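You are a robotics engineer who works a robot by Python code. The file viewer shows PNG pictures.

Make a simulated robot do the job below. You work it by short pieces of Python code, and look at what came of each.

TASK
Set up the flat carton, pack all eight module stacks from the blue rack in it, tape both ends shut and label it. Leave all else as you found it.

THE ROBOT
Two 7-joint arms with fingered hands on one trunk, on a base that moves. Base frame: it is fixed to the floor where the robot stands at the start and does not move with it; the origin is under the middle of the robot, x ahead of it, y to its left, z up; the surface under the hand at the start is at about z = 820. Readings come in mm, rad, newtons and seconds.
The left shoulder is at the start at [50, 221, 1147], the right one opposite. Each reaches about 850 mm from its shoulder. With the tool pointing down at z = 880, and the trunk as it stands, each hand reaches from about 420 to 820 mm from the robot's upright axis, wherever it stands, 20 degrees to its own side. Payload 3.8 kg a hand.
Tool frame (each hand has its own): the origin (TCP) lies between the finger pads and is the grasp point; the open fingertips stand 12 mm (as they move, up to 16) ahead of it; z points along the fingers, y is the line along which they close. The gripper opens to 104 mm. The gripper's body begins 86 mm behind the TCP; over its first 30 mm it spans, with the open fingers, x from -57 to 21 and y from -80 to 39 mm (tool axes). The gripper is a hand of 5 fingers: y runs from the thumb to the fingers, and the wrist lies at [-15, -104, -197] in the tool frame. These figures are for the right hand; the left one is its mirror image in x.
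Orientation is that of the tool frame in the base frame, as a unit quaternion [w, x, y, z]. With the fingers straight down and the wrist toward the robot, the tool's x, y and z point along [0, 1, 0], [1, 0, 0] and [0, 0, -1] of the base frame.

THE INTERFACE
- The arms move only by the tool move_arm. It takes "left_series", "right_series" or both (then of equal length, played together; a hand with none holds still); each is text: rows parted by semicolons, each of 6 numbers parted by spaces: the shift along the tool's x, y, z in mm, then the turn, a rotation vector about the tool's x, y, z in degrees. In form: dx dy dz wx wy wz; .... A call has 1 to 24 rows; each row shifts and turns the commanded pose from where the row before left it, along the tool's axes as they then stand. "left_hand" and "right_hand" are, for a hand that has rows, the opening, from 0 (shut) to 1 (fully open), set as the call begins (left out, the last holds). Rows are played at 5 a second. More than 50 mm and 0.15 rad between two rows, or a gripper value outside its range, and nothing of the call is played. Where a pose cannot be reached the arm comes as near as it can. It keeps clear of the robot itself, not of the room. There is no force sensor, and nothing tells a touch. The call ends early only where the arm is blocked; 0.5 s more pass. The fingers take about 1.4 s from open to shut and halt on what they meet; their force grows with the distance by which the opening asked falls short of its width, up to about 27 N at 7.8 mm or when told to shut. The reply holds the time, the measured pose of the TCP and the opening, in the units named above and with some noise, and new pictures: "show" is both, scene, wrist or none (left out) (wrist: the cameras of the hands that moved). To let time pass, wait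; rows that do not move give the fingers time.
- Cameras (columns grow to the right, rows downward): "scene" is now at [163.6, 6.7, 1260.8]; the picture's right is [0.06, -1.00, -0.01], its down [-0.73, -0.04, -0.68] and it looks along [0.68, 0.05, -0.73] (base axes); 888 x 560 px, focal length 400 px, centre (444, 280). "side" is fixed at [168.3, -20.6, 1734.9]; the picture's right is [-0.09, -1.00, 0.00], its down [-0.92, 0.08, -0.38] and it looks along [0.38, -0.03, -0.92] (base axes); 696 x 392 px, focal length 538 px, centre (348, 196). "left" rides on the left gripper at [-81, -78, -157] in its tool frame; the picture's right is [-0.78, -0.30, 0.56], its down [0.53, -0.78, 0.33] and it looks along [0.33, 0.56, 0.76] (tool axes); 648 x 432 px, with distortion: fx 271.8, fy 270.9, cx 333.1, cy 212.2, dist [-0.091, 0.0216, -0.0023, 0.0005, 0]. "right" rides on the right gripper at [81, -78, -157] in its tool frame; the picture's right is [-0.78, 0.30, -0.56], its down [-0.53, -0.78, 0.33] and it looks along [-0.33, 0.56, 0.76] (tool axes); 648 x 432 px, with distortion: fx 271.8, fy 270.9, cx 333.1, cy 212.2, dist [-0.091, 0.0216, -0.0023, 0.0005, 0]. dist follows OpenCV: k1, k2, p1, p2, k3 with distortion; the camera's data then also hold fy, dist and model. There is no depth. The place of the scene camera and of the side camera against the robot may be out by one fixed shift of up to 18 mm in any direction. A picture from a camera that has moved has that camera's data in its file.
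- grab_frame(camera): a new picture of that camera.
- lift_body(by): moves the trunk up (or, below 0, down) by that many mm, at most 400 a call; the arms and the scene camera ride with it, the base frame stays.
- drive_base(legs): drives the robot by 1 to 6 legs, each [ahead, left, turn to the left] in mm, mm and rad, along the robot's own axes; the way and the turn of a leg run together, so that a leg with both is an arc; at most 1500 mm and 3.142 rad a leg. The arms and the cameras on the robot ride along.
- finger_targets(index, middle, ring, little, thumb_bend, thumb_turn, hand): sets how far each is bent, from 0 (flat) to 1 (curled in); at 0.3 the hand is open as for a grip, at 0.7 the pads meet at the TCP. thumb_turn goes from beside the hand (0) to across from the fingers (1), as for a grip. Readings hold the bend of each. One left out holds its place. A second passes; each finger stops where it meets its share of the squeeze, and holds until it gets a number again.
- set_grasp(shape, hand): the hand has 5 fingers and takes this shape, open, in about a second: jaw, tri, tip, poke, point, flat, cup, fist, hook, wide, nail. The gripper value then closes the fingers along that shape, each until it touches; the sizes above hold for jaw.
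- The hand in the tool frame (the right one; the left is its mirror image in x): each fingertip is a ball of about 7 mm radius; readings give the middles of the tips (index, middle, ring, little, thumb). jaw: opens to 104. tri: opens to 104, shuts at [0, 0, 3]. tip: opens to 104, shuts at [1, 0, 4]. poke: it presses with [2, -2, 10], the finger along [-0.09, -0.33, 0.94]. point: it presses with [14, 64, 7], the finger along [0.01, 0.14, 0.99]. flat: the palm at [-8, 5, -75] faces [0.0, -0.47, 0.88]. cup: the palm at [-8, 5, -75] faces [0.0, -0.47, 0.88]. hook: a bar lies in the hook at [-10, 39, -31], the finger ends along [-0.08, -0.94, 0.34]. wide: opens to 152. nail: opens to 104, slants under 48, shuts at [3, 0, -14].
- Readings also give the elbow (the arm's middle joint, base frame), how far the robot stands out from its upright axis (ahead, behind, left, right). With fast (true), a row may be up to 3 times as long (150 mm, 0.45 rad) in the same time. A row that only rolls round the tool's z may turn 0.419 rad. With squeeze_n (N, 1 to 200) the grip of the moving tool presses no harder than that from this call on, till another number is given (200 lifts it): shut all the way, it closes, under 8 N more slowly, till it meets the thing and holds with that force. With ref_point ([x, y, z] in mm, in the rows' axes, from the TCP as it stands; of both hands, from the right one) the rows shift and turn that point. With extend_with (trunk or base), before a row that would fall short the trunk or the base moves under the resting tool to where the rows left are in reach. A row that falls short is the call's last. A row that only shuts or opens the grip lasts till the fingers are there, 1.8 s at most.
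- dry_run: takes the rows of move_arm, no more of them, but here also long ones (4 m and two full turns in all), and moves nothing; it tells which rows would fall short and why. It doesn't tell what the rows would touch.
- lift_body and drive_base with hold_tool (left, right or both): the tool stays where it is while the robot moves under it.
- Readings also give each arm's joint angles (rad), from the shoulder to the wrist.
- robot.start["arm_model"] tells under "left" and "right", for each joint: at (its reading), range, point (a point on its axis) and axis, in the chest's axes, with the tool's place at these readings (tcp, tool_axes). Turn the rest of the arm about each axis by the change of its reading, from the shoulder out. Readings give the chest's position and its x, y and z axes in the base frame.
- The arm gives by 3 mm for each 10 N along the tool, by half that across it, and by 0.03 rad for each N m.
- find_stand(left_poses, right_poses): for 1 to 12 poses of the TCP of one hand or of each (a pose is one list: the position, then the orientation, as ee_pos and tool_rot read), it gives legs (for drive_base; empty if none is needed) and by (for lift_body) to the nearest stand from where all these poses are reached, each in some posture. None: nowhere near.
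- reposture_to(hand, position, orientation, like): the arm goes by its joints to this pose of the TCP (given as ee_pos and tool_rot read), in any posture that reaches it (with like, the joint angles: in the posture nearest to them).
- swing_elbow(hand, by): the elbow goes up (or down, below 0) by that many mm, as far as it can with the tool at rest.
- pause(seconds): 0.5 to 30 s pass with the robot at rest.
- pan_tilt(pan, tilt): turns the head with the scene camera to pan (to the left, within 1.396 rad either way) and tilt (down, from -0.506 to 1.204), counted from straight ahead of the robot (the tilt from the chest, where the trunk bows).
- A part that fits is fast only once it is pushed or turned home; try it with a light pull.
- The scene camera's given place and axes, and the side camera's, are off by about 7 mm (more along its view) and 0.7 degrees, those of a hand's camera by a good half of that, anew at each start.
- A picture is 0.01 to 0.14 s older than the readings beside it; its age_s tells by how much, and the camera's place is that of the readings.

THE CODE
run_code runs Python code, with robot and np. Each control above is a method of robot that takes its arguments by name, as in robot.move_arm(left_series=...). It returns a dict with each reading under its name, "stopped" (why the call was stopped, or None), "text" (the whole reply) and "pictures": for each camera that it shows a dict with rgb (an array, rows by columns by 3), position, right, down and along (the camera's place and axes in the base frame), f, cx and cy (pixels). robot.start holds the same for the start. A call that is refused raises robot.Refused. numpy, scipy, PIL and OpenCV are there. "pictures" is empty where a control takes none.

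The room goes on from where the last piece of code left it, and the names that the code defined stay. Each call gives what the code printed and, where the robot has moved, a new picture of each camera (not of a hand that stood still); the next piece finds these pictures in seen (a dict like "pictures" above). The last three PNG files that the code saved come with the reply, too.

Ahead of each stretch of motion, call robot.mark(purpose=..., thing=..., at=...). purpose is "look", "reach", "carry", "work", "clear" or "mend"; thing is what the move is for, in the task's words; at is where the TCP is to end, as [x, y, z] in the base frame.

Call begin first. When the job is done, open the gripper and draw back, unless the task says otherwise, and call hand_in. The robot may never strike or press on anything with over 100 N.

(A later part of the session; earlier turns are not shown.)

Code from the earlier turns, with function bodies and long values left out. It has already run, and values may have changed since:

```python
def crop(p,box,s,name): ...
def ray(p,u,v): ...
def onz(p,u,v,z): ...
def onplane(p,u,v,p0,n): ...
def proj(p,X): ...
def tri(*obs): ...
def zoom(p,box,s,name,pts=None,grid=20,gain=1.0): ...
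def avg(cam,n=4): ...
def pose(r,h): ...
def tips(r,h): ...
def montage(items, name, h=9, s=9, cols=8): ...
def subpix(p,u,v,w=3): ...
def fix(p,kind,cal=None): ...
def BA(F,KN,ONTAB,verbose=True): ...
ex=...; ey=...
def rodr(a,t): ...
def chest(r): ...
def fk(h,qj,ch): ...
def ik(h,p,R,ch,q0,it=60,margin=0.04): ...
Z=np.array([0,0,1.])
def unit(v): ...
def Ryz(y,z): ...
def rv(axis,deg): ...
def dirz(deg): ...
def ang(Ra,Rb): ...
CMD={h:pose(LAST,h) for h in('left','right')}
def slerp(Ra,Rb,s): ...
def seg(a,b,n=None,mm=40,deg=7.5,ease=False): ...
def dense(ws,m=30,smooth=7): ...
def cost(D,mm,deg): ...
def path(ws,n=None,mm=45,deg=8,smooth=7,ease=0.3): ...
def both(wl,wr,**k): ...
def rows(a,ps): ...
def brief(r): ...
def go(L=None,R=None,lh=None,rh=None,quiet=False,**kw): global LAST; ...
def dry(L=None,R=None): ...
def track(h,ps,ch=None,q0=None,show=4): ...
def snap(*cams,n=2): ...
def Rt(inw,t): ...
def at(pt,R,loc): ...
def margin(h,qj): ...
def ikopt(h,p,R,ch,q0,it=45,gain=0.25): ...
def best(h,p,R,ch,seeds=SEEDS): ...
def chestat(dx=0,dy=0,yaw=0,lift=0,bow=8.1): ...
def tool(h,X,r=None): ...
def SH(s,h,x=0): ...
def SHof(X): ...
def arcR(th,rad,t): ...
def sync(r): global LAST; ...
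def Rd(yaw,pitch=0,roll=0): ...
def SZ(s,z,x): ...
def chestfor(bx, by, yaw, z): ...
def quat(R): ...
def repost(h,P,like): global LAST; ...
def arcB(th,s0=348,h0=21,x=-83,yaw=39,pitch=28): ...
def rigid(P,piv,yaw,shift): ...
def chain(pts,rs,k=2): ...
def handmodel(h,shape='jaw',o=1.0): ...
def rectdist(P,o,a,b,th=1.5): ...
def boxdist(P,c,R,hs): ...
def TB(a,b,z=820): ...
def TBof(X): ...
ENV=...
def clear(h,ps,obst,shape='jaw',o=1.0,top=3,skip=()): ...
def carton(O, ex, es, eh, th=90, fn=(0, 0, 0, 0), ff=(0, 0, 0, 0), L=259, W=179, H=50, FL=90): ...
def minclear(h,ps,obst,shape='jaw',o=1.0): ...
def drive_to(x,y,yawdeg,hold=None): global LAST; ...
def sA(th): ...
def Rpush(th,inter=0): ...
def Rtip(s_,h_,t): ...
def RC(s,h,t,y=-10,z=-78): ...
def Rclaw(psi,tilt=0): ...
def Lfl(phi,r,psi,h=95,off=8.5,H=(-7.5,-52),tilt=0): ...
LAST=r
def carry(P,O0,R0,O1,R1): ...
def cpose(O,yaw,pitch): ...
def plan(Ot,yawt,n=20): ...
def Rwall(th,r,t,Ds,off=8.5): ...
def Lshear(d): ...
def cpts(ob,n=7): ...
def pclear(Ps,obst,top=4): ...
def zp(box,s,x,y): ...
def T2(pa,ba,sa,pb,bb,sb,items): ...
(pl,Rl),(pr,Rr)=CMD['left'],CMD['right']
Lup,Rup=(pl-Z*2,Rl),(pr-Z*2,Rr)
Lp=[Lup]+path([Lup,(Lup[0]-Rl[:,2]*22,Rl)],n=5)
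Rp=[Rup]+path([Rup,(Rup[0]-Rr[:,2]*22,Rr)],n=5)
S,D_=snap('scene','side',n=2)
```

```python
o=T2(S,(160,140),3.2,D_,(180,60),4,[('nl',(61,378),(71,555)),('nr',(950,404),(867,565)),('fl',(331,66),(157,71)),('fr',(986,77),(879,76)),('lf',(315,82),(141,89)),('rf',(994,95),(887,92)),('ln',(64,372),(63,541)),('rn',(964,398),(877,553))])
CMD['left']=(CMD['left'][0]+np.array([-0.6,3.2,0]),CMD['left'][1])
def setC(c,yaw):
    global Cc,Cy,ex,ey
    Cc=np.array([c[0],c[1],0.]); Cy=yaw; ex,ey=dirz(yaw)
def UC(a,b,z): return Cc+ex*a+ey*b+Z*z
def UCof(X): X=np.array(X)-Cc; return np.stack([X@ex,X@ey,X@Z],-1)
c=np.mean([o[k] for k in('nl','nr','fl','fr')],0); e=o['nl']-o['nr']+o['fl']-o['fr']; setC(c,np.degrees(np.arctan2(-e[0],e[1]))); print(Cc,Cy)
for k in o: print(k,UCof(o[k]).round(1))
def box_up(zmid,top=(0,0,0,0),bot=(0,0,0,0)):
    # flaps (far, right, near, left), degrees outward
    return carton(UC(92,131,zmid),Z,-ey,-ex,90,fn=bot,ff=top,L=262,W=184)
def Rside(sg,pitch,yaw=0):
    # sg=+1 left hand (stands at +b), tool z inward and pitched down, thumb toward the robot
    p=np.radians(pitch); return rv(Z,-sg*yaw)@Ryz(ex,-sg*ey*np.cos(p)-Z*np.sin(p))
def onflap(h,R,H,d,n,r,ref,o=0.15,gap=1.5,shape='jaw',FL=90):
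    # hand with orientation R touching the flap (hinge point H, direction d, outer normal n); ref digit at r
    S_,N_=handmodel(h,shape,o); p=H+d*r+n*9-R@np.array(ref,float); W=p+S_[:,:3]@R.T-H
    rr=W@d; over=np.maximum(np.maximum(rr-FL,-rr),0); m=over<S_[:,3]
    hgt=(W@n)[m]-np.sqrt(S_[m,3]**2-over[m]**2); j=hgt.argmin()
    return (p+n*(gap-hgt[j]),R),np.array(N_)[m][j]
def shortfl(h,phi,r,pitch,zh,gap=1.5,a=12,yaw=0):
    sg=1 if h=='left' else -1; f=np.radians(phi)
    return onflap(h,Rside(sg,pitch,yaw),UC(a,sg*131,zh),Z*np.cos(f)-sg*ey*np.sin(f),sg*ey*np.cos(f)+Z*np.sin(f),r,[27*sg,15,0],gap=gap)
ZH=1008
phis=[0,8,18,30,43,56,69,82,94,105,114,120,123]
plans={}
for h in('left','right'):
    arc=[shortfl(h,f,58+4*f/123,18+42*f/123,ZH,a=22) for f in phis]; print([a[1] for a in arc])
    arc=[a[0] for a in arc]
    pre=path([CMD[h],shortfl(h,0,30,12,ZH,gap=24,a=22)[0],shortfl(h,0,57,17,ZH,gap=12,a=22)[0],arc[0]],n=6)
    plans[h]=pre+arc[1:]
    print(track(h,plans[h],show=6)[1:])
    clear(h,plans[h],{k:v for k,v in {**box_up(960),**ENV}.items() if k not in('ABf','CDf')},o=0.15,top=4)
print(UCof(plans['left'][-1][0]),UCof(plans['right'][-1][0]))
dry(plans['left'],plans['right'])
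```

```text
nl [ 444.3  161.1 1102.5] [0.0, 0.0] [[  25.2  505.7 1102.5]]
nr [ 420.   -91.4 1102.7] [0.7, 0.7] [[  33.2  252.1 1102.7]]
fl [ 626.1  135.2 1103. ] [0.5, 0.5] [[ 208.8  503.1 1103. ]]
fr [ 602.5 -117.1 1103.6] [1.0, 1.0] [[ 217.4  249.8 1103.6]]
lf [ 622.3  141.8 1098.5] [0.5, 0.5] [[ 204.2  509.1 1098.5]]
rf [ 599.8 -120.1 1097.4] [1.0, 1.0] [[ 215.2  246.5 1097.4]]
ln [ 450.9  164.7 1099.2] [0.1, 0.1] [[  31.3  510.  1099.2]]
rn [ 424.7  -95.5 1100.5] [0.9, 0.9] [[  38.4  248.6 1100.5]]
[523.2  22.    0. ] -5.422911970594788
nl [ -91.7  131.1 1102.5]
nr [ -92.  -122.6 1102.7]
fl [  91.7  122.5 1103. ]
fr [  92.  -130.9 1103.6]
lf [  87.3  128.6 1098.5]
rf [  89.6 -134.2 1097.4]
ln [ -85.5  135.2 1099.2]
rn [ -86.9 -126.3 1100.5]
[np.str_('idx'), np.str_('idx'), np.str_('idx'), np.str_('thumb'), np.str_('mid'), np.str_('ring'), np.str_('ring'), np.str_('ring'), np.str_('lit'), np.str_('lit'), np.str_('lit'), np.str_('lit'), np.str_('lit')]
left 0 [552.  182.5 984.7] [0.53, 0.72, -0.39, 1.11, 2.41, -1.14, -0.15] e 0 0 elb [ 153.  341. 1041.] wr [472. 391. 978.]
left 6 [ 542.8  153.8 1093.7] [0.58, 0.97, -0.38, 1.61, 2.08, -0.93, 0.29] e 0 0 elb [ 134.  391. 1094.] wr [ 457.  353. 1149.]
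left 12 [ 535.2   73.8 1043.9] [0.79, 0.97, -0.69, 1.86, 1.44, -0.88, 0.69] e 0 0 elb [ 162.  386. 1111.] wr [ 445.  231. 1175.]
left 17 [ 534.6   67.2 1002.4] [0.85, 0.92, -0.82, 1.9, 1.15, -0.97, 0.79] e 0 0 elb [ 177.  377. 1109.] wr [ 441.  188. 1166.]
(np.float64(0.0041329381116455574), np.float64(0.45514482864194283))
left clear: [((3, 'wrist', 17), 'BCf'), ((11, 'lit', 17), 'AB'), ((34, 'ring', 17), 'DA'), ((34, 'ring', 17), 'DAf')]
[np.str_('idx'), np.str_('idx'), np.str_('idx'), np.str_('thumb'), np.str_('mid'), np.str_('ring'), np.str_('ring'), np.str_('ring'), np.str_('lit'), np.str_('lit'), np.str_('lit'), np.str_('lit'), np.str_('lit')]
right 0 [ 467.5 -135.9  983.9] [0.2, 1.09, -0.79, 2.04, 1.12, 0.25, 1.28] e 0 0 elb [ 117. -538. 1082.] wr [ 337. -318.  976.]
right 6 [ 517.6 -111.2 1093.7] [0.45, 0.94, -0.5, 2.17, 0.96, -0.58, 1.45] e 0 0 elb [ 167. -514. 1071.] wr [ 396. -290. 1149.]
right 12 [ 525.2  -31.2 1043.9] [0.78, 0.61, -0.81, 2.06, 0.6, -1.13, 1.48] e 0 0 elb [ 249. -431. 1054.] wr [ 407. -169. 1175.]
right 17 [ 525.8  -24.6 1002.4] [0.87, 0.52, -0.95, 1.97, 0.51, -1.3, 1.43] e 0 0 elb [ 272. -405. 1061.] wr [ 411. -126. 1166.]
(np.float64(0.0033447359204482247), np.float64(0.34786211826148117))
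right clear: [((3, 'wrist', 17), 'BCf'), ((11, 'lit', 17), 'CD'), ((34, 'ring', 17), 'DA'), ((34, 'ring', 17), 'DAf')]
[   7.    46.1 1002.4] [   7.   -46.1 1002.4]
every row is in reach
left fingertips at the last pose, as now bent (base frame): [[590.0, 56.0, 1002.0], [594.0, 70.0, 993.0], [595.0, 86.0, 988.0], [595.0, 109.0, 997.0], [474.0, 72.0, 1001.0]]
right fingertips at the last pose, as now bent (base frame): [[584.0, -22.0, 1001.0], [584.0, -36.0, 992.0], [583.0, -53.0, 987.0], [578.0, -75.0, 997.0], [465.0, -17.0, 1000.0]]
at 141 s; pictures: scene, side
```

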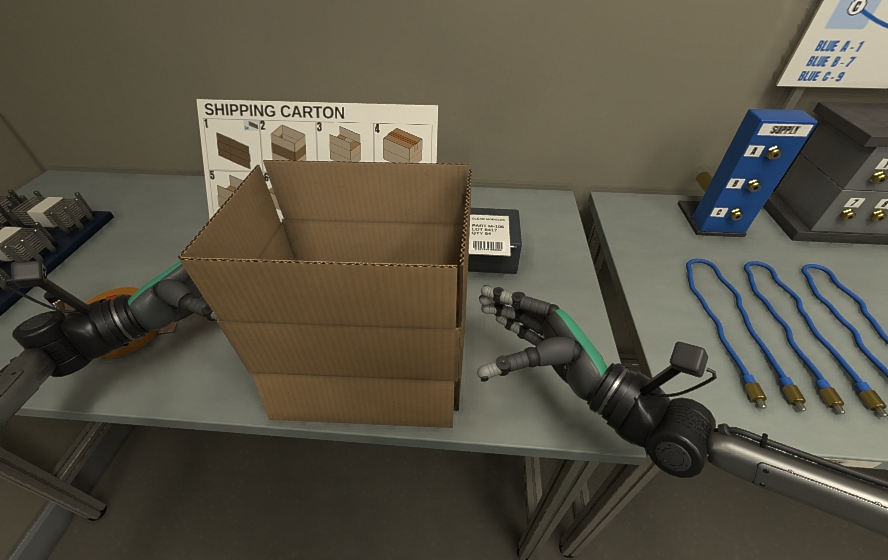

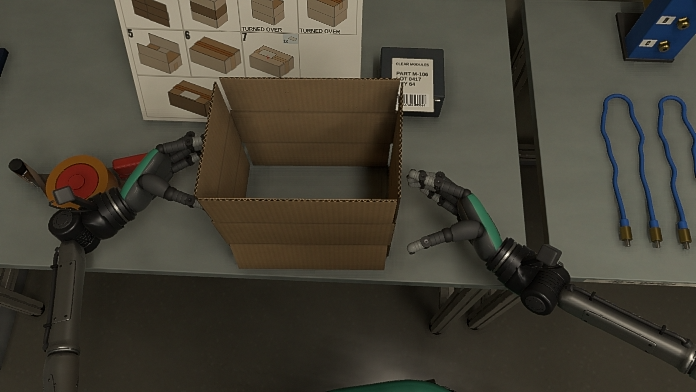

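```python
for h in('left','right'):
    sg=1 if h=='left' else -1
    arc=[shortfl(h,f,58+10*(f/123)**2,18+42*f/123,ZH,a=33)[0] for f in phis]
    pre=path([CMD[h],shortfl(h,0,30,12,ZH,gap=24,a=33)[0],shortfl(h,0,57,17,ZH,gap=12,a=33)[0],arc[0]],n=6)
    up=path([arc[-1],(arc[-1][0]+Z*50+sg*ey*3,arc[-1][1]),(UC(15,sg*62,1135),Rside(sg,52))],n=5)
    plans[h]=pre+arc[1:]+[arc[-1]]+up
    print(len(plans[h]),track(h,plans[h],show=0)[1:])
    clear(h,plans[h],{k:v for k,v in {**box_up(960),**ENV}.items() if k not in('ABf','CDf')},o=0.15,top=4)
robot.mark(purpose='work',thing='carton short flaps',at=plans['right'][17][0].round().tolist())
go(L=plans['left'],R=plans['right'],lh=0.15,rh=0.10)
```

```text
24 (np.float64(0.004070923676845206), np.float64(0.45790654322364643))
left clear: [((7, 'wrist', 18), 'BCf'), ((14, 'lit', 17), 'AB'), ((23, 'ring', 18), 'DA'), ((23, 'ring', 20), 'DAf')]
24 (np.float64(0.027394201706766468), np.float64(0.38957238441138387))
right clear: [((7, 'wrist', 18), 'BCf'), ((14, 'lit', 17), 'CD'), ((23, 'ring', 18), 'DA'), ((23, 'ring', 20), 'DAf')]
left [ 543.1   81.8 1133.2] err [-0.9 -0.5 -1.8] 0.4deg w 16.8 q [1.13, 0.99, -0.81, 1.84, 1.48, -1.07, 0.8] elb [196.0, 389.0, 1165.0]
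right [ 532.1  -40.3 1131.2] err [-0.2  0.9 -3.8] 0.5deg w 15.6 q [1.07, 0.57, -0.81, 2.02, 0.79, -1.39, 1.45] elb [297.0, -417.0, 1111.0]
t 146.2 stopped None chest [9.4, -72.7, 1233.8] base [20.8, -72.7, 0.053]
at 146 s; pictures: scene, right, left, side
```

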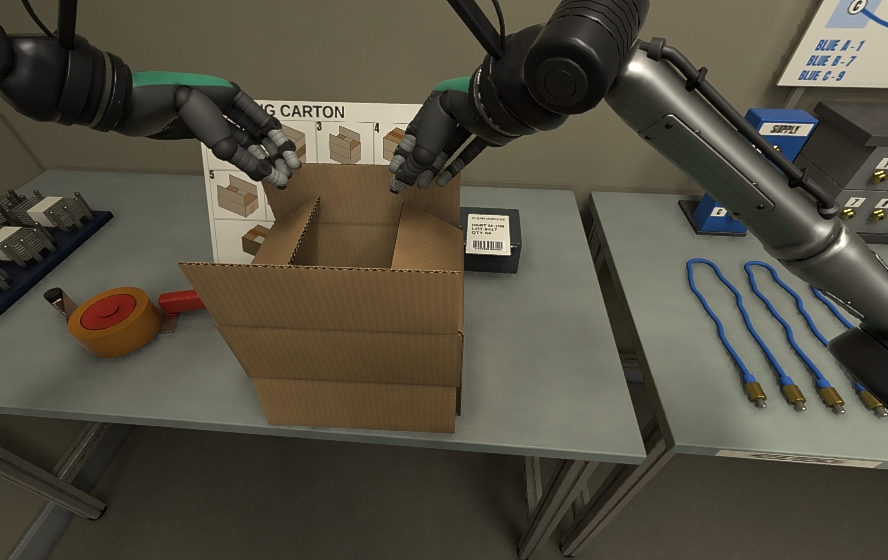

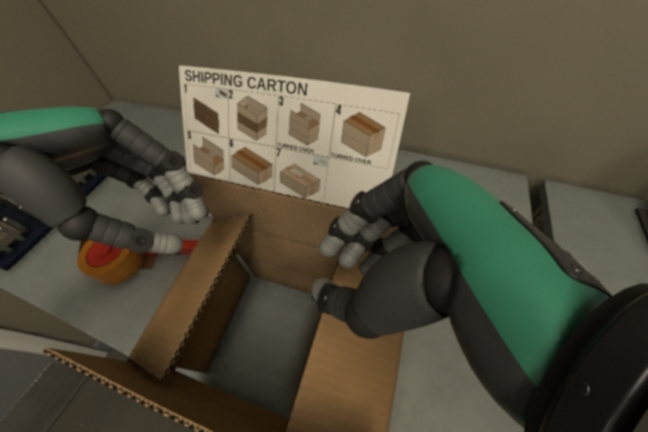

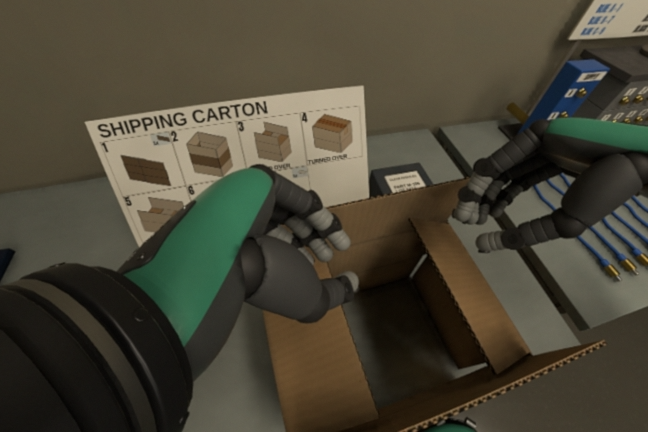

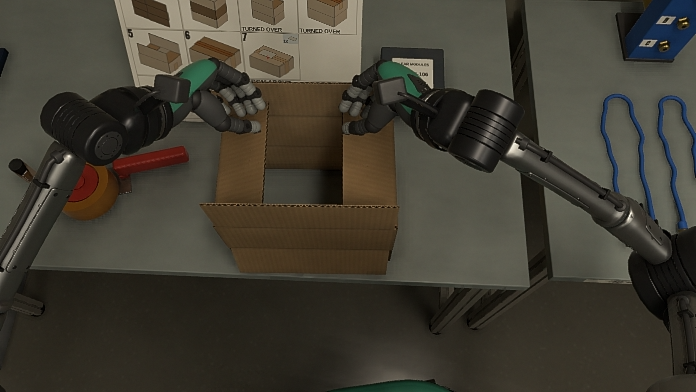

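```python
S,D_,Lc,Rc=snap('scene','side','left','right',n=2)
zoom(S,(160,140,500,440),3.2,'/tmp/a.png')
zoom(D_,(180,60,430,290),4,'/tmp/b.png')
for nm,its in [('L tip far',[(S,319,197),(Rc,251,213)]),('L tip near',[(Rc,163,378),(Lc,381,423)]),('R tip far',[(S,403,201),(Lc,413,219)]),('R tip near',[(Lc,497,374),(Rc,290,432)]),('nl',[(S,179,263),(D_,201,204),(Rc,47,351)]),('nr',[(S,462,271),(D_,398,207),(Lc,605,341)])]:
    X,e=tri(*its); print(nm,UCof(X).round(1),e)
```

```text
L tip far [  85.2   60.1 1054.9] [0.2, 0.2]
L tip near [ -91.7   56.9 1052.3] [2.7, 2.7]
R tip far [  75.4  -51.4 1058.2] [0.1, 0.1]
R tip near [ -91.6  -57.1 1046.4] [2.9, 2.9]
nl [ -98.6  126.1 1100.4] [1.4, 0.2, 1.3]
nr [ -98.8 -126.1 1100.5] [2.8, 2.2, 0.7]
at 146 s; pictures: a.png, b.png
```

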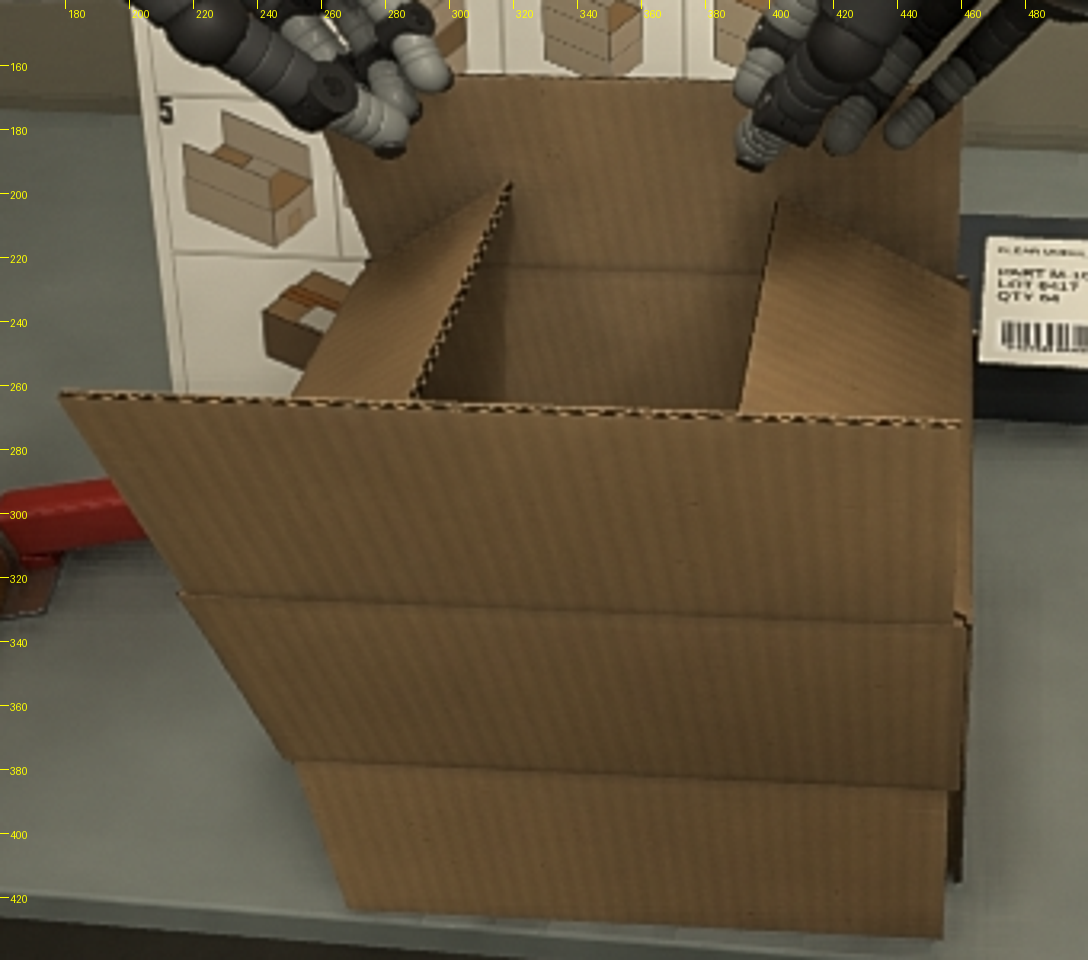

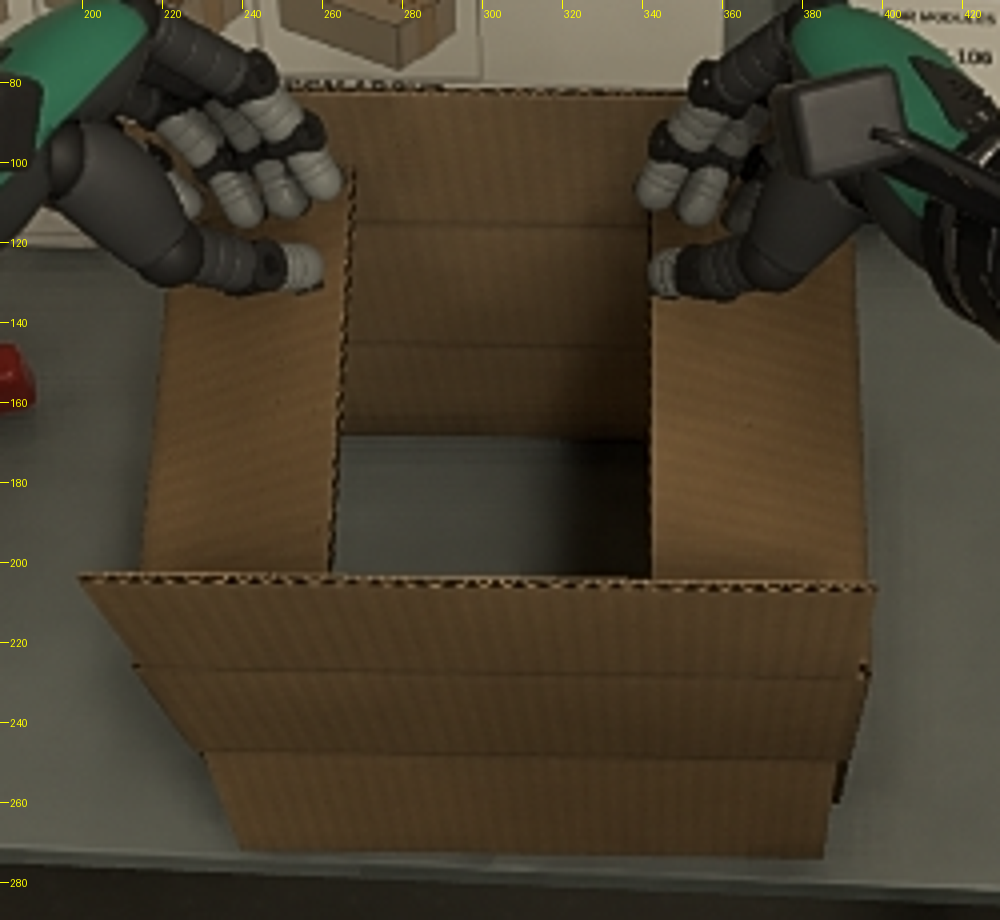

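```python
o=T2(S,(160,140),3.2,D_,(180,60),4,[('nl',(60,394),(79,576)),('nr',(961,424),(877,588)),('hl',(180,594),(134,665)),('hr',(955,623),(858,678)),('fl',(348,908),(241,850)),('fr',(942,938),(822,858))])
for k in o: print(k,UCof(o[k]).round(1))
e=o['nl']-o['nr']+o['hl']-o['hr']; yaw=np.degrees(np.arctan2(-e[0],e[1])); c=(o['hl']+o['hr'])/2+dirz(yaw)[0]*93.5; setC(c,yaw); print(Cc,Cy)
def Rspan(sg,tilt=0,yaw=0):
    # tool z down, thumb on own side; tilt>0: tips lead toward the far side
    return rv(Z,sg*yaw)@rv(ey,-tilt)@Ryz(-sg*ey,-Z)
for h,sg in(('left',1),('right',-1)):
    P=(UC(-45,0,1005),Rspan(sg)); ps=path([CMD[h],(UC(-30,sg*10,1120),Rspan(sg)),P])
    print(track(h,ps,show=20)[1:])
    for tilt in(20,35):
        P2=(UC(-115,0,1075),Rspan(sg,tilt)); print(tilt,track(h,ps+path([P,P2]),show=50)[1:])
```

```text
nl [ 437.3  158.5 1101.7] [0.2, 0.2] [[  18.6  502.2 1101.7]]
nr [ 412.5  -93.9 1101.4] [0.8, 0.8] [[  26.1  248.6 1101.4]]
hl [ 440.   162.6 1010. ] [0.1, 0.1] [[  20.7  506.6 1010. ]]
hr [ 412.8  -94.3 1013.1] [0.4, 0.4] [[  26.4  248.3 1013.1]]
fl [420.  159.3 824.6] [0.1, 0.1] [[  1.3 500.7 824.6]]
fr [396.7 -91.5 821.3] [0.3, 0.3] [[ 10.1 249.  821.3]]
nl [ -98.4  127.8 1101.7]
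nr [ -99.3 -125.8 1101.4]
hl [ -96.2  132.1 1010. ]
hr [ -99.  -126.2 1013.1]
fl [-115.7  127.   824.6]
fr [-115.3 -124.9  821.3]
[519.4  24.6   0. ] -5.83306444100697
left 0 [ 541.2   79.9 1134.2] [1.14, 0.97, -0.81, 1.81, 1.53, -1.08, 0.68] e 0 0 elb [ 196.  387. 1162.] wr [ 457.  226. 1281.]
left 16 [ 474.6   29.2 1005. ] [1.14, 0.7, -1.0, 1.65, 1.71, -1.41, -0.9] e 0 0 elb [ 247.  330. 1132.] wr [ 500.  132. 1202.]
(np.float64(0.0021571424570707085), np.float64(0.4198155055184569))
left 0 [ 541.2   79.9 1134.2] [1.14, 0.97, -0.81, 1.81, 1.53, -1.08, 0.68] e 0 0 elb [ 196.  387. 1162.] wr [ 457.  226. 1281.]
left 19 [ 405.    36.3 1075. ] [1.08, 1.03, -0.87, 2.23, 1.63, -1.2, -0.76] e 0 0 elb [ 179.  397. 1159.] wr [ 363.  146. 1266.]
20 (np.float64(0.0021571424570707085), np.float64(0.2814383116422139))
left 0 [ 541.2   79.9 1134.2] [1.14, 0.97, -0.81, 1.81, 1.53, -1.08, 0.68] e 0 0 elb [ 196.  387. 1162.] wr [ 457.  226. 1281.]
left 22 [ 405.    36.3 1075. ] [0.98, 1.18, -0.84, 2.41, 1.44, -0.96, -0.79] e 0 0 elb [ 140.  418. 1167.] wr [ 315.  150. 1245.]
35 (np.float64(0.003659987374918948), np.float64(0.10108847871650672))
right 0 [ 530.   -38.1 1134.2] [1.08, 0.58, -0.81, 2.01, 0.83, -1.35, 1.37] e 0 0 elb [ 297. -422. 1115.] wr [ 420. -166. 1281.]
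right 16 [ 474.6   29.2 1005. ] [1.21, 0.37, -1.14, 1.62, 1.37, -1.22, -0.32] e 0 0 elb [ 327. -359. 1127.] wr [ 479.  -76. 1202.]
(np.float64(0.0011216489037390914), np.float64(0.50309043149311))
right 0 [ 530.   -38.1 1134.2] [1.08, 0.58, -0.81, 2.01, 0.83, -1.35, 1.37] e 0 0 elb [ 297. -422. 1115.] wr [ 420. -166. 1281.]
right 19 [ 405.    36.3 1075. ] [1.34, 0.43, -1.21, 2.09, 1.05, -1.3, 0.04] e 0 0 elb [ 334. -375. 1162.] wr [ 341.  -62. 1266.]
20 (np.float64(0.0011216489037390914), np.float64(0.42328370877048904))
right 0 [ 530.   -38.1 1134.2] [1.08, 0.58, -0.81, 2.01, 0.83, -1.35, 1.37] e 0 0 elb [ 297. -422. 1115.] wr [ 420. -166. 1281.]
right 22 [ 405.    36.3 1075. ] [1.35, 0.43, -1.3, 2.22, 0.75, -1.33, 0.1] e 0 0 elb [ 334. -373. 1162.] wr [ 294.  -57. 1245.]
35 (np.float64(0.001751017699980841), np.float64(0.2944311236670005))
at 146 s; pictures: none, as the robot has not moved
```

```python
_hm=handmodel
def handmodel(h,shape='jaw',o=1.0):
    if shape!='wide': return _hm(h,shape,o)
    if o<=0.69: return _hm(h,'jaw',o/0.69)
    f=(o-0.69)/0.31; S1,N=_hm('right','jaw',1.0); S1=S1.copy()
    for i,n in enumerate(N):
        if n in('idx','mid','ring','lit'): piv,a=np.array([32,-72.]),-21*f
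        elif n=='thumb': piv,a=np.array([-28,-92.]),17*f
        else: continue
        v=S1[i,1:3]-piv; a=np.radians(a); S1[i,1:3]=piv+np.array([v[0]*np.cos(a)-v[1]*np.sin(a),v[0]*np.sin(a)+v[1]*np.cos(a)])
    if h=='left': S1[:,0]*=-1
    return S1,N
def hh(Lp,Rp,ls=('jaw',0.15),rs=('wide',0.9)):
    SL,NL=handmodel('left',*ls); SR,NR=handmodel('right',*rs); best=(1e9,)
    n=max(len(Lp),len(Rp))
    for i in range(n):
        a=Lp[min(i,len(Lp)-1)]; b=Rp[min(i,len(Rp)-1)]
        A=a[0]+SL[:,:3]@a[1].T; B=b[0]+SR[:,:3]@b[1].T
        d=np.linalg.norm(A[:,None]-B[None],axis=2)-SL[:,3][:,None]-SR[:,3][None]
        j=np.unravel_index(d.argmin(),d.shape)
        if d[j]<best[0]: best=(round(float(d[j])),NL[j[0]],NR[j[1]],i)
    print('hand-hand',best)
def flapframe(side,phi,zh):
    # side: far,near,left,right -> hinge mid point, direction, outer normal, along
    out={'far':ex,'near':-ex,'left':ey,'right':-ey}[side]; f=np.radians(phi)
    H=UC(0,0,zh)+out*(92 if side in('far','near') else 131)
    return H,Z*np.cos(f)-out*np.sin(f),out*np.cos(f)+Z*np.sin(f),(ey if side in('far','near') else ex)
def rollplan(h,side,zh,phis,Rf,r0,w0,ref,shape='jaw',o=0.15,verbose=True):
    # no-slip rolling of the hand on a flap; Rf(phi) gives the orientation
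    S_,N_=handmodel(h,shape,o); fine=np.unique(np.concatenate([np.arange(phis[0],phis[-1],1.0),phis])); out=[]; c=None; log=[]
    for f in fine:
        H,d,n,w=flapframe(side,f,zh); R=Rf(f)
        p=H+d*r0+w*w0+n*9-R@np.array(ref,float) if c is None else H+d*cr+w*cw+n*1.5-R@c
        W=p+S_[:,:3]@R.T-H; rr=W@d; over=np.maximum(np.maximum(rr-90,-rr),0); m=np.where(over<S_[:,3])[0]
        hg=(W@n)[m]-np.sqrt(S_[m,3]**2-over[m]**2); j=m[hg.argmin()]; p=p+n*(1.5-hg.min())
        c=S_[j,:3]-R.T@n*S_[j,3]; Wc=p+R@c-H; cr,cw=Wc@d,Wc@w
        if f in phis: out.append((p,R)); log.append((int(f),N_[j],round(cr),round(cw)))
    if verbose: print(log)
    return out
S_,N_=handmodel('right','wide',1.0); print([ (n,S_[i,:3].round().tolist()) for i,n in enumerate(N_) if i==len(N_)-1 or N_[i+1]!=n])
ZH=1008; ZL=1011
Rs=Rspan(-1)
Rdown=(UC(-58,0,ZH+1.5+8-7-5),Rs)   # tips are 7 mm behind the TCP at this opening
Rp=path([CMD['right'],(UC(-30,-18,1130),slerp(CMD['right'][1],Rs,0.6)),(UC(-56,0,1085),Rs),(UC(-58,0,1045),Rs),Rdown],deg=12,mm=22)
ph=[0,6,15,27,40,53,66,77,85,89,90]
Lf=rollplan('left','far',ZL,ph,lambda f:Rspan(1,-28+10*f/90),66,25,[-6,15,4])
Lpre=path([CMD['left'],(UC(60,70,1150),slerp(CMD['left'][1],Lf[0][1],0.45)),(UC(118,45,1135),Lf[0][1]),(Lf[0][0]+ex*14+Z*8,Lf[0][1])],n=len(Rp))
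print(len(Rp)); print(track('left',Lpre+Lf,show=8)[1:]); print(track('right',Rp,show=8)[1:])
hh(Lpre+Lf,Rp)
B0=box_up(960,top=(0,-58,0,-58))
clear('left',Lpre,{**B0,**ENV},o=0.15); clear('right',Rp,{k:v for k,v in B0.items() if k not in('ABf','CDf')},'wide',0.9)
for f in (60,75,90): clear('right',[Rdown],{'far':box_up(960,top=(-f,0,0,0))['DAf']},'wide',0.9)
```

```text
[('palm', [-42.0, -36.0, -112.0]), ('wrist', [-15.0, -104.0, -197.0]), ('cam', [30.0, -86.0, -172.0]), ('idx', [6.0, 84.0, -12.0]), ('mid', [-11.0, 85.0, -11.0]), ('ring', [-28.0, 84.0, -15.0]), ('lit', [-43.0, 75.0, -32.0]), ('thumb', [0.0, -86.0, -11.0])]
[(0, 'idx', 66, 25), (6, 'idx', 65, 25), (15, 'idx', 64, 25), (27, 'idx', 63, 25), (40, 'idx', 61, 25), (53, 'idx', 60, 25), (66, 'idx', 59, 25), (77, 'mid', 40, 25), (85, 'ring', 23, 23), (89, 'ring', 23, 23), (90, 'ring', 23, 23)]
14
left 0 [ 549.5   83.  1136.9] [1.15, 0.94, -0.81, 1.75, 1.57, -1.11, 0.63] e 0 0 elb [ 203.  382. 1162.] wr [ 470.  232. 1283.]
left 8 [ 612.5   73.5 1142.8] [1.76, 0.03, -0.92, 0.27, 1.71, -1.88, -1.0] e 76 20 elb [ 325.  150. 1288.] wr [ 645.  129. 1365.]
left 16 [ 613.9   55.2 1076.3] [1.65, 0.48, -1.49, 1.03, 2.32, -1.7, -0.97] e 117 3 elb [ 304.  273. 1239.] wr [ 604.  141. 1267.]
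left 24 [ 567.1   60.  1028.2] [1.58, -0.01, -1.03, 0.07, 1.68, -1.87, -1.45] e 3 1 elb [ 330.  137. 1231.] wr [ 658.  156. 1210.]
(np.float64(65.19130207668566), np.float64(0.03999999999999998))
right 0 [ 526.5  -34.5 1134.3] [1.09, 0.58, -0.82, 2.01, 0.85, -1.34, 1.33] e 0 0 elb [ 298. -421. 1116.] wr [ 419. -164. 1282.]
right 8 [ 466.4   28.  1090.1] [1.32, 0.37, -1.04, 1.67, 1.43, -1.34, -0.16] e 0 0 elb [ 337. -357. 1158.] wr [ 467.  -83. 1285.]
right 13 [ 461.7   30.5 1005.5] [1.2, 0.39, -1.15, 1.67, 1.36, -1.22, -0.27] e 0 0 elb [ 325. -363. 1126.] wr [ 466.  -75. 1203.]
(np.float64(0.000987484651029719), np.float64(0.5042251555888302))
hand-hand (26, 'idx', 'ring', 5)
left clear: [((14, 'idx', 13), 'DAf'), ((32, 'thumb', 13), 'ABf'), ((68, 'thumb', 13), 'DA')]
right clear: [((11, 'palm', 12), 'BCf'), ((19, 'ring', 0), 'DAf'), ((20, 'idx', 13), 'BC')]
right clear: [((15, 'lit', 0), 'far')]
right clear: [((11, 'lit', 0), 'far')]
right clear: [((19, 'lit', 0), 'far')]
at 146 s; pictures: none, as the robot has not moved
```

```python
def slipped(ps,phis,side,zh,slip):
    out=[]
    for P,f in zip(ps,phis):
        H,d,n,w=flapframe(side,f,zh); out.append((P[0]+d*slip*(f-phis[0])/(phis[-1]-phis[0]),P[1]))
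    return out
Rdown=(UC(27,0,ZH+1.5+8-7-4),Rs)
Rp=path([CMD['right'],(UC(25,-18,1128),slerp(CMD['right'][1],Rs,0.65)),(UC(27,0,1085),Rs),(UC(27,0,1045),Rs),Rdown],deg=12,mm=22)
Lf=slipped(rollplan('left','near',ZL,ph,lambda f:Rspan(1,30),80,30,[43,18,-12]),ph,'near',ZL,12)
Lpre=path([CMD['left'],(UC(-30,85,1160),slerp(CMD['left'][1],Lf[0][1],0.35)),(UC(-140,65,1145),slerp(CMD['left'][1],Lf[0][1],0.9)),(Lf[0][0]-ex*14+Z*8,Lf[0][1])],n=len(Rp))
print(len(Rp)); print(track('left',Lpre+Lf,show=6)[1:]); print(track('right',Rp,show=8)[1:])
hh(Lpre+Lf,Rp); hh(Lf,[Rdown])
clear('left',Lpre,{**B0,**ENV},o=0.15); clear('right',Rp,{k:v for k,v in B0.items() if k not in('ABf','CDf')},'wide',0.9)
for f in (60,75,90): clear('right',[Rdown],{'near':box_up(960,top=(0,0,-f,0))['BCf']},'wide',0.9)
print(UCof(Lf[-1][0]))
dry(Lpre,Rp)
```

```text
[(0, 'lit', 80, 30), (6, 'lit', 79, 30), (15, 'lit', 78, 30), (27, 'ring', 56, 31), (40, 'ring', 55, 31), (53, 'mid', 37, 33), (66, 'idx', 18, 33), (77, 'idx', 17, 33), (85, 'idx', 16, 33), (89, 'idx', 15, 33), (90, 'idx', 15, 33)]
14
left 0 [ 536.7   87.  1139. ] [1.14, 1.0, -0.8, 1.85, 1.52, -1.08, 0.67] e 0 0 elb [ 189.  393. 1166.] wr [ 448.  230. 1287.]
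left 6 [ 465.3  109.7 1155.6] [1.08, 1.16, -0.67, 2.03, 1.75, -1.13, -0.18] e 0 0 elb [ 149.  417. 1182.] wr [ 393.  244. 1319.]
left 12 [ 382.4   94.2 1100.2] [0.87, 1.41, -0.61, 2.4, 1.81, -0.99, -0.91] e 0 0 elb [  85.  439. 1205.] wr [ 309.  209. 1278.]
left 18 [ 441.3   80.9 1049.4] [0.86, 1.16, -0.74, 2.21, 1.59, -1.03, -1.03] e 0 0 elb [ 135.  415. 1152.] wr [ 367.  193. 1228.]
left 24 [ 462.9   78.7 1026.2] [0.85, 1.09, -0.78, 2.13, 1.54, -1.02, -1.07] e 0 0 elb [ 148.  406. 1138.] wr [ 388.  191. 1205.]
(np.float64(0.004072391437777918), np.float64(0.07886247469852936))
right 0 [ 533.5  -35.7 1134.2] [1.09, 0.58, -0.82, 1.98, 0.86, -1.33, 1.31] e 0 0 elb [ 299. -420. 1117.] wr [ 426. -165. 1282.]
right 8 [ 545.7   19.4 1091. ] [1.37, 0.26, -1.01, 1.31, 1.47, -1.35, -0.41] e 0 0 elb [ 346. -327. 1173.] wr [ 547.  -92. 1285.]
right 13 [ 546.2   21.9 1006.5] [1.27, 0.26, -1.1, 1.28, 1.44, -1.25, -0.55] e 0 0 elb [ 338. -327. 1140.] wr [ 551.  -84. 1204.]
(np.float64(0.0011870672565362718), np.float64(0.5294884529968091))
hand-hand (34, 'lit', 'palm', 24)
hand-hand (34, 'lit', 'palm', 10)
left clear: [((14, 'lit', 13), 'BCf'), ((39, 'ring', 13), 'ABf'), ((46, 'ring', 0), 'DAf')]
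right clear: [((5, 'lit', 12), 'DAf'), ((23, 'lit', 13), 'DA'), ((41, 'thumb', 1), 'BCf')]
right clear: [((23, 'idx', 0), 'near')]
right clear: [((16, 'idx', 0), 'near')]
right clear: [((15, 'idx', 0), 'near')]
[ -61.6   48.  1026.2]
every row is in reach
left fingertips at the last pose, as now bent (base frame): [[374.0, 72.0, 1060.0], [389.0, 71.0, 1068.0], [401.0, 70.0, 1080.0], [408.0, 66.0, 1098.0], [382.0, 103.0, 1064.0]]
right fingertips at the last pose, as now bent (base frame): [[541.0, 39.0, 1000.0], [558.0, 38.0, 1000.0], [575.0, 36.0, 1003.0], [590.0, 36.0, 1016.0], [544.0, 9.0, 1002.0]]
at 146 s; pictures: scene, side
```

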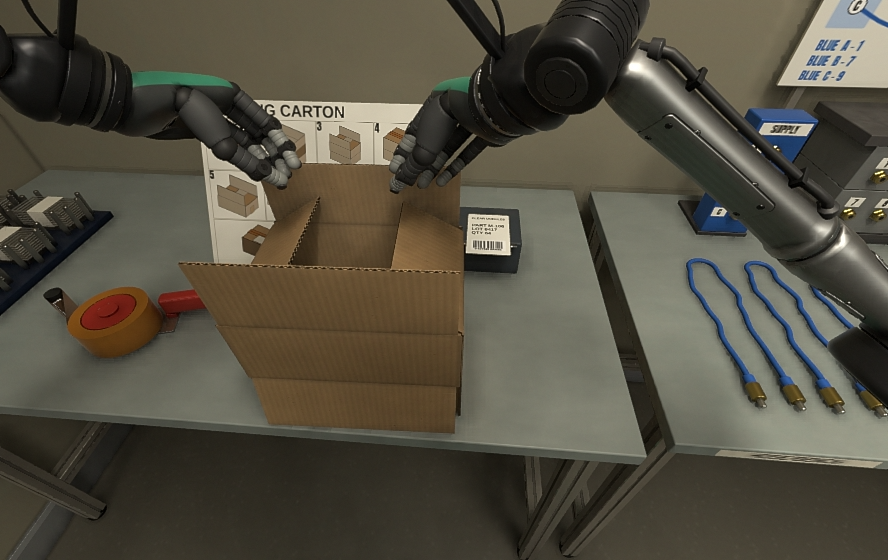

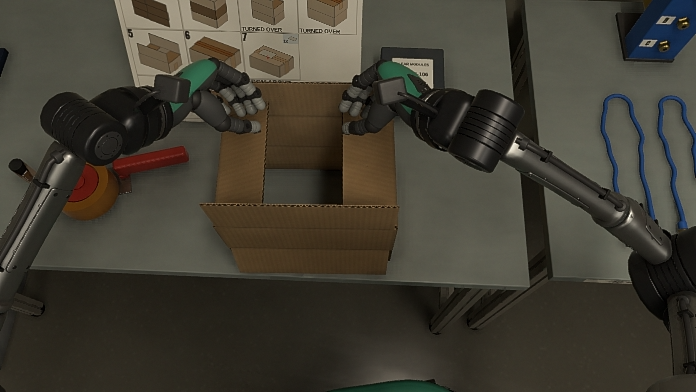

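```python
Rdown=(UC(25,0,ZH+1.5+8-7-4),Rs)
Rp=path([CMD['right'],(UC(23,-18,1132),slerp(CMD['right'][1],Rs,0.65)),(UC(25,0,1085),Rs),(UC(25,0,1045),Rs),Rdown],n=14,deg=12,mm=22)
Lf=slipped(rollplan('left','near',ZL,ph,lambda f:Rspan(1,30),80,30,[43,18,-12],verbose=False),ph,'near',ZL,22)
robot.mark(purpose='work',thing='carton short flaps',at=Rdown[0].round().tolist())
go(L=Lpre,R=Rp,rh=0.9)
print(UCof(tips(LAST,'right')).round(),UCof(tips(LAST,'left')).round())
```

```text
Traceback (most recent call last):
  File "code97", line 6, in <module>
    go(L=Lpre,R=Rp,rh=0.9)
    ~~^^^^^^^^^^^^^^^^^^^^
  File "code10", line 63, in go
    r=robot.move_arm(**a); LAST=r
Refused: row 3 steps farther than a row can; nothing moved
at 146 s; pictures: scene, side
```

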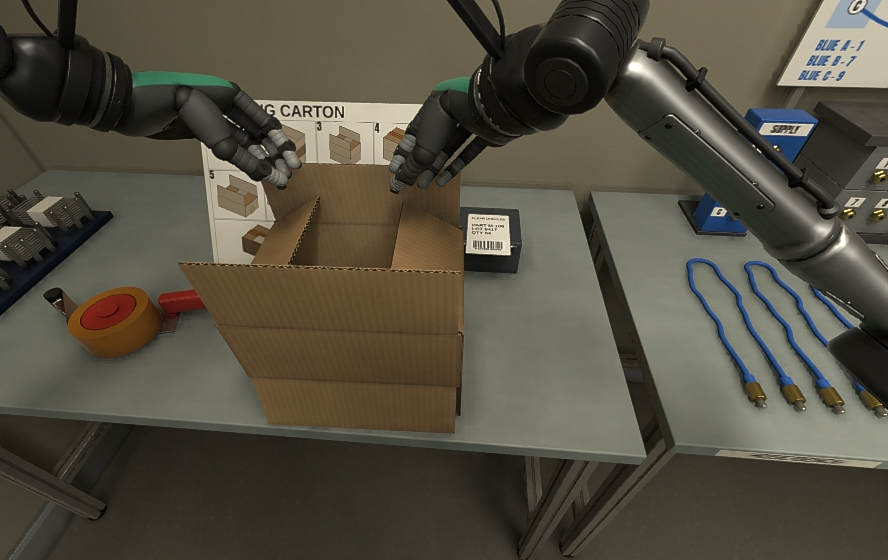

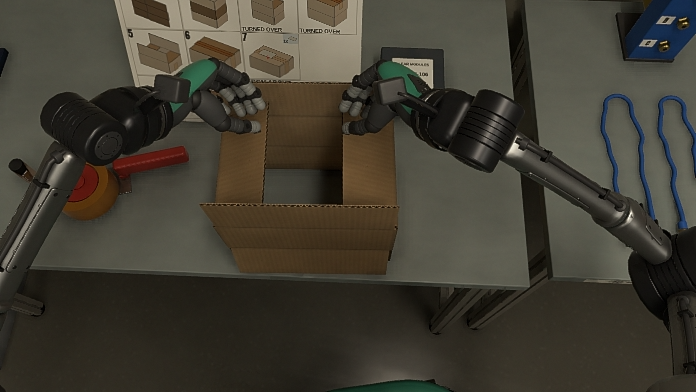

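```python
def maxstep(h,ps):
    q=[CMD[h]]+list(ps); return round(max(np.linalg.norm(b[0]-a[0]) for a,b in zip(q,q[1:])),1),round(max(ang(a[1],b[1]) for a,b in zip(q,q[1:])),1)
wr=[CMD['right'],(UC(23,-18,1132),slerp(CMD['right'][1],Rs,0.65)),(UC(25,0,1085),Rs),(UC(25,0,1045),Rs),Rdown]
wl=[CMD['left'],(UC(-30,85,1160),slerp(CMD['left'][1],Lf[0][1],0.35)),(UC(-140,65,1145),slerp(CMD['left'][1],Lf[0][1],0.9)),(Lf[0][0]-ex*14+Z*8,Lf[0][1])]
Lp,Rp=both(wl,wr,mm=26)
print(len(Lp),maxstep('left',Lp),maxstep('right',Rp)); hh(Lp,Rp)
go(L=Lp,R=Rp,rh=0.9)
print(UCof(tips(LAST,'right')).round(),UCof(tips(LAST,'left')).round())
```

```text
18 (np.float64(21.2), np.float64(7.7)) (np.float64(20.9), np.float64(7.5))
hand-hand (82, 'ring', 'idx', 8)
left [ 377.7   86.  1066.4] err [-1.4 -1.2 -0.7] 0.5deg w 16.8 q [0.8, 1.41, -0.66, 2.44, 1.7, -0.92, -0.96] elb [84.0, 439.0, 1200.0]
right [ 543.1   22.9 1007.1] err [-1.2  0.8  0.6] 0.3deg w 137.7 q [1.24, 0.24, -1.04, 1.29, 1.4, -1.28, -0.55] elb [337.0, -323.0, 1131.0]
t 150.2 stopped None chest [9.2, -72.3, 1233.4] base [20.9, -72.7, 0.053]
[[  17.   75. 1016.]
 [  35.   76. 1014.]
 [  50.   77. 1018.]
 [  67.   73. 1038.]
 [  24.  -76. 1015.]] [[-150.   32. 1060.]
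 [-135.   32. 1069.]
 [-124.   32. 1080.]
 [-116.   29. 1098.]
 [-145.   63. 1064.]]
at 150 s; pictures: scene, right, left, side
```

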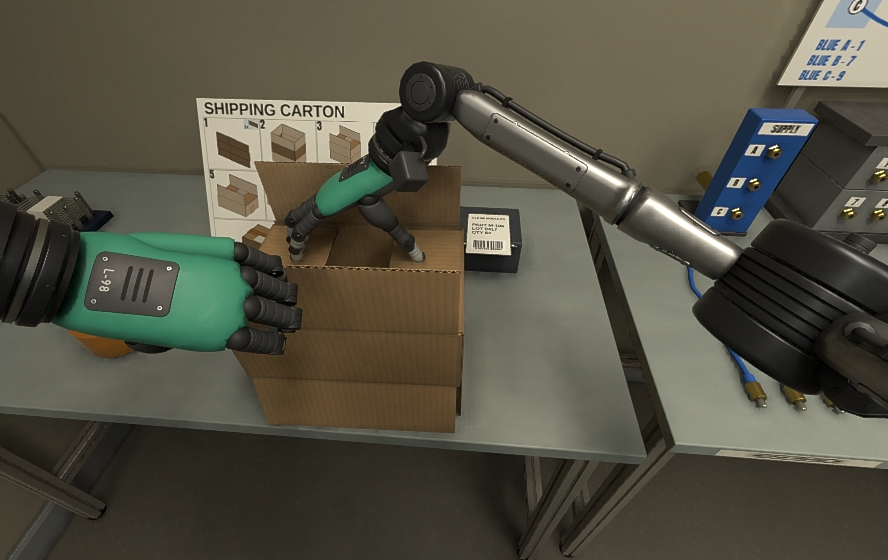

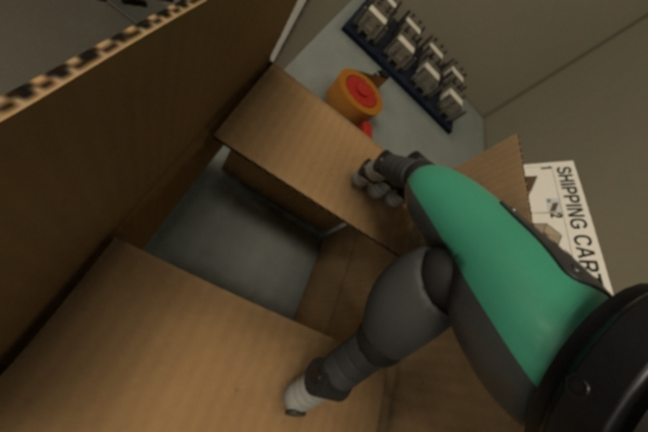

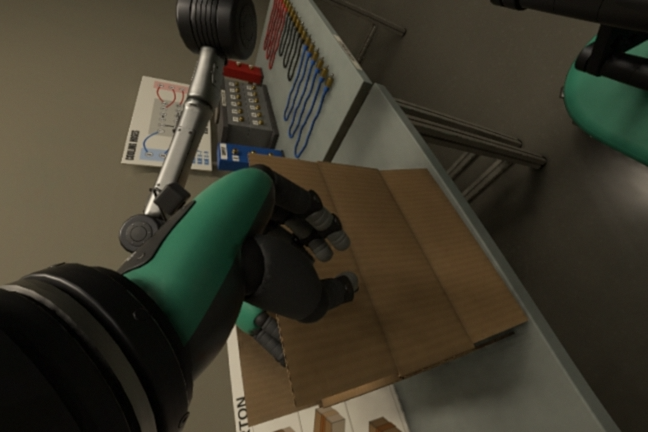

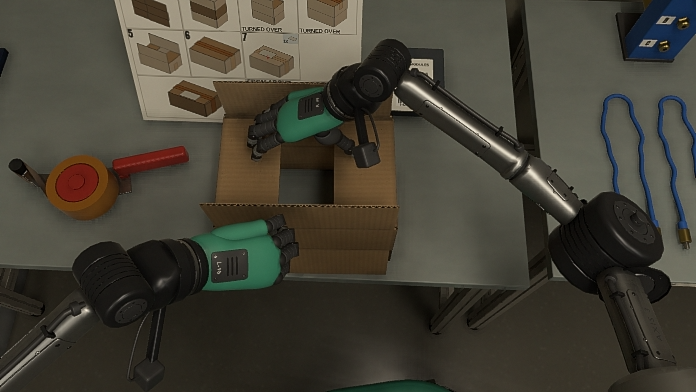

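```python
print(maxstep('left',Lf))
robot.mark(purpose='work',thing='carton near long flap',at=Lf[-1][0].round().tolist())
go(L=Lf)
print(UCof(tips(LAST,'right')).round(),UCof(tips(LAST,'left')).round())
```

```text
(np.float64(16.1), np.float64(0.0))
left [ 471.8   78.  1025.9] err [-1.1  0.4 -0.3] 0.5deg w 16.8 q [0.88, 1.07, -0.81, 2.09, 1.54, -1.02, -1.08] elb [154.0, 403.0, 1139.0]
right [ 542.8   22.7 1006.1] err [-1.5  0.6 -0.4] 0.3deg w 136.3 q [1.23, 0.24, -1.04, 1.29, 1.4, -1.28, -0.55] elb [335.0, -324.0, 1134.0]
t 152.6 stopped None chest [8.9, -73.7, 1234.5] base [20.8, -72.8, 0.053]
[[  17.   75. 1013.]
 [  35.   76. 1012.]
 [  50.   77. 1017.]
 [  67.   73. 1037.]
 [  25.  -75. 1015.]] [[ -56.   33. 1019.]
 [ -41.   34. 1028.]
 [ -29.   32. 1040.]
 [ -21.   31. 1059.]
 [ -51.   64. 1023.]]
at 153 s; pictures: scene, left, side
```

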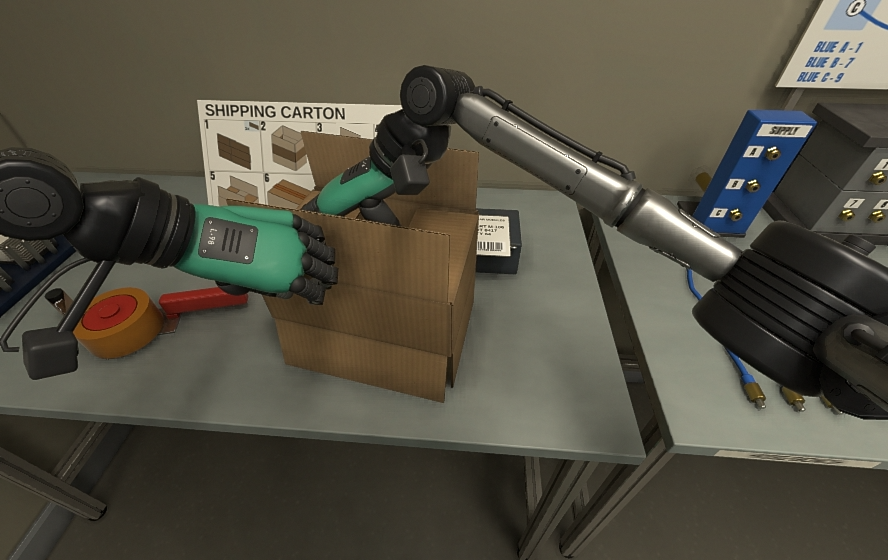

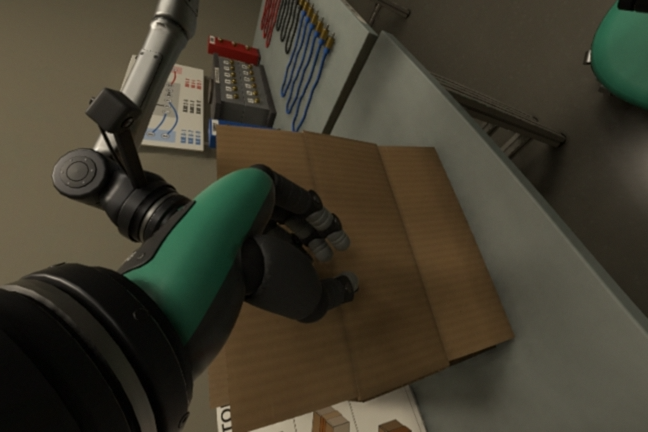

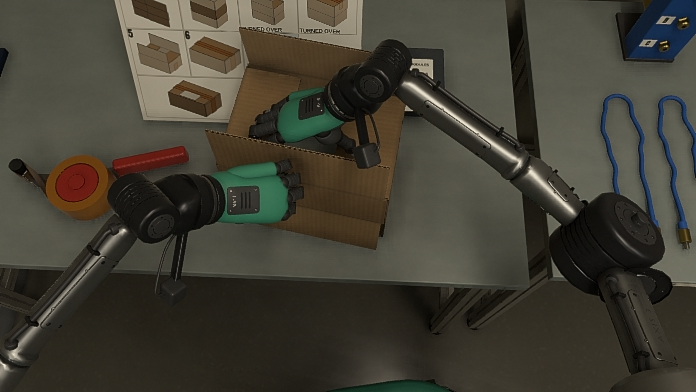

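```python
S,D_,Lc,Rc=snap('scene','side','left','right',n=2)
zoom(S,(230,110,540,420),3.2,'/tmp/a.png')
zoom(D_,(190,10,460,260),4,'/tmp/b.png')
zoom(Rc,(0,0,648,432),1.7,'/tmp/c.png',gain=1.5)
```

```text
at 153 s; pictures: a.png, b.png, c.png
```

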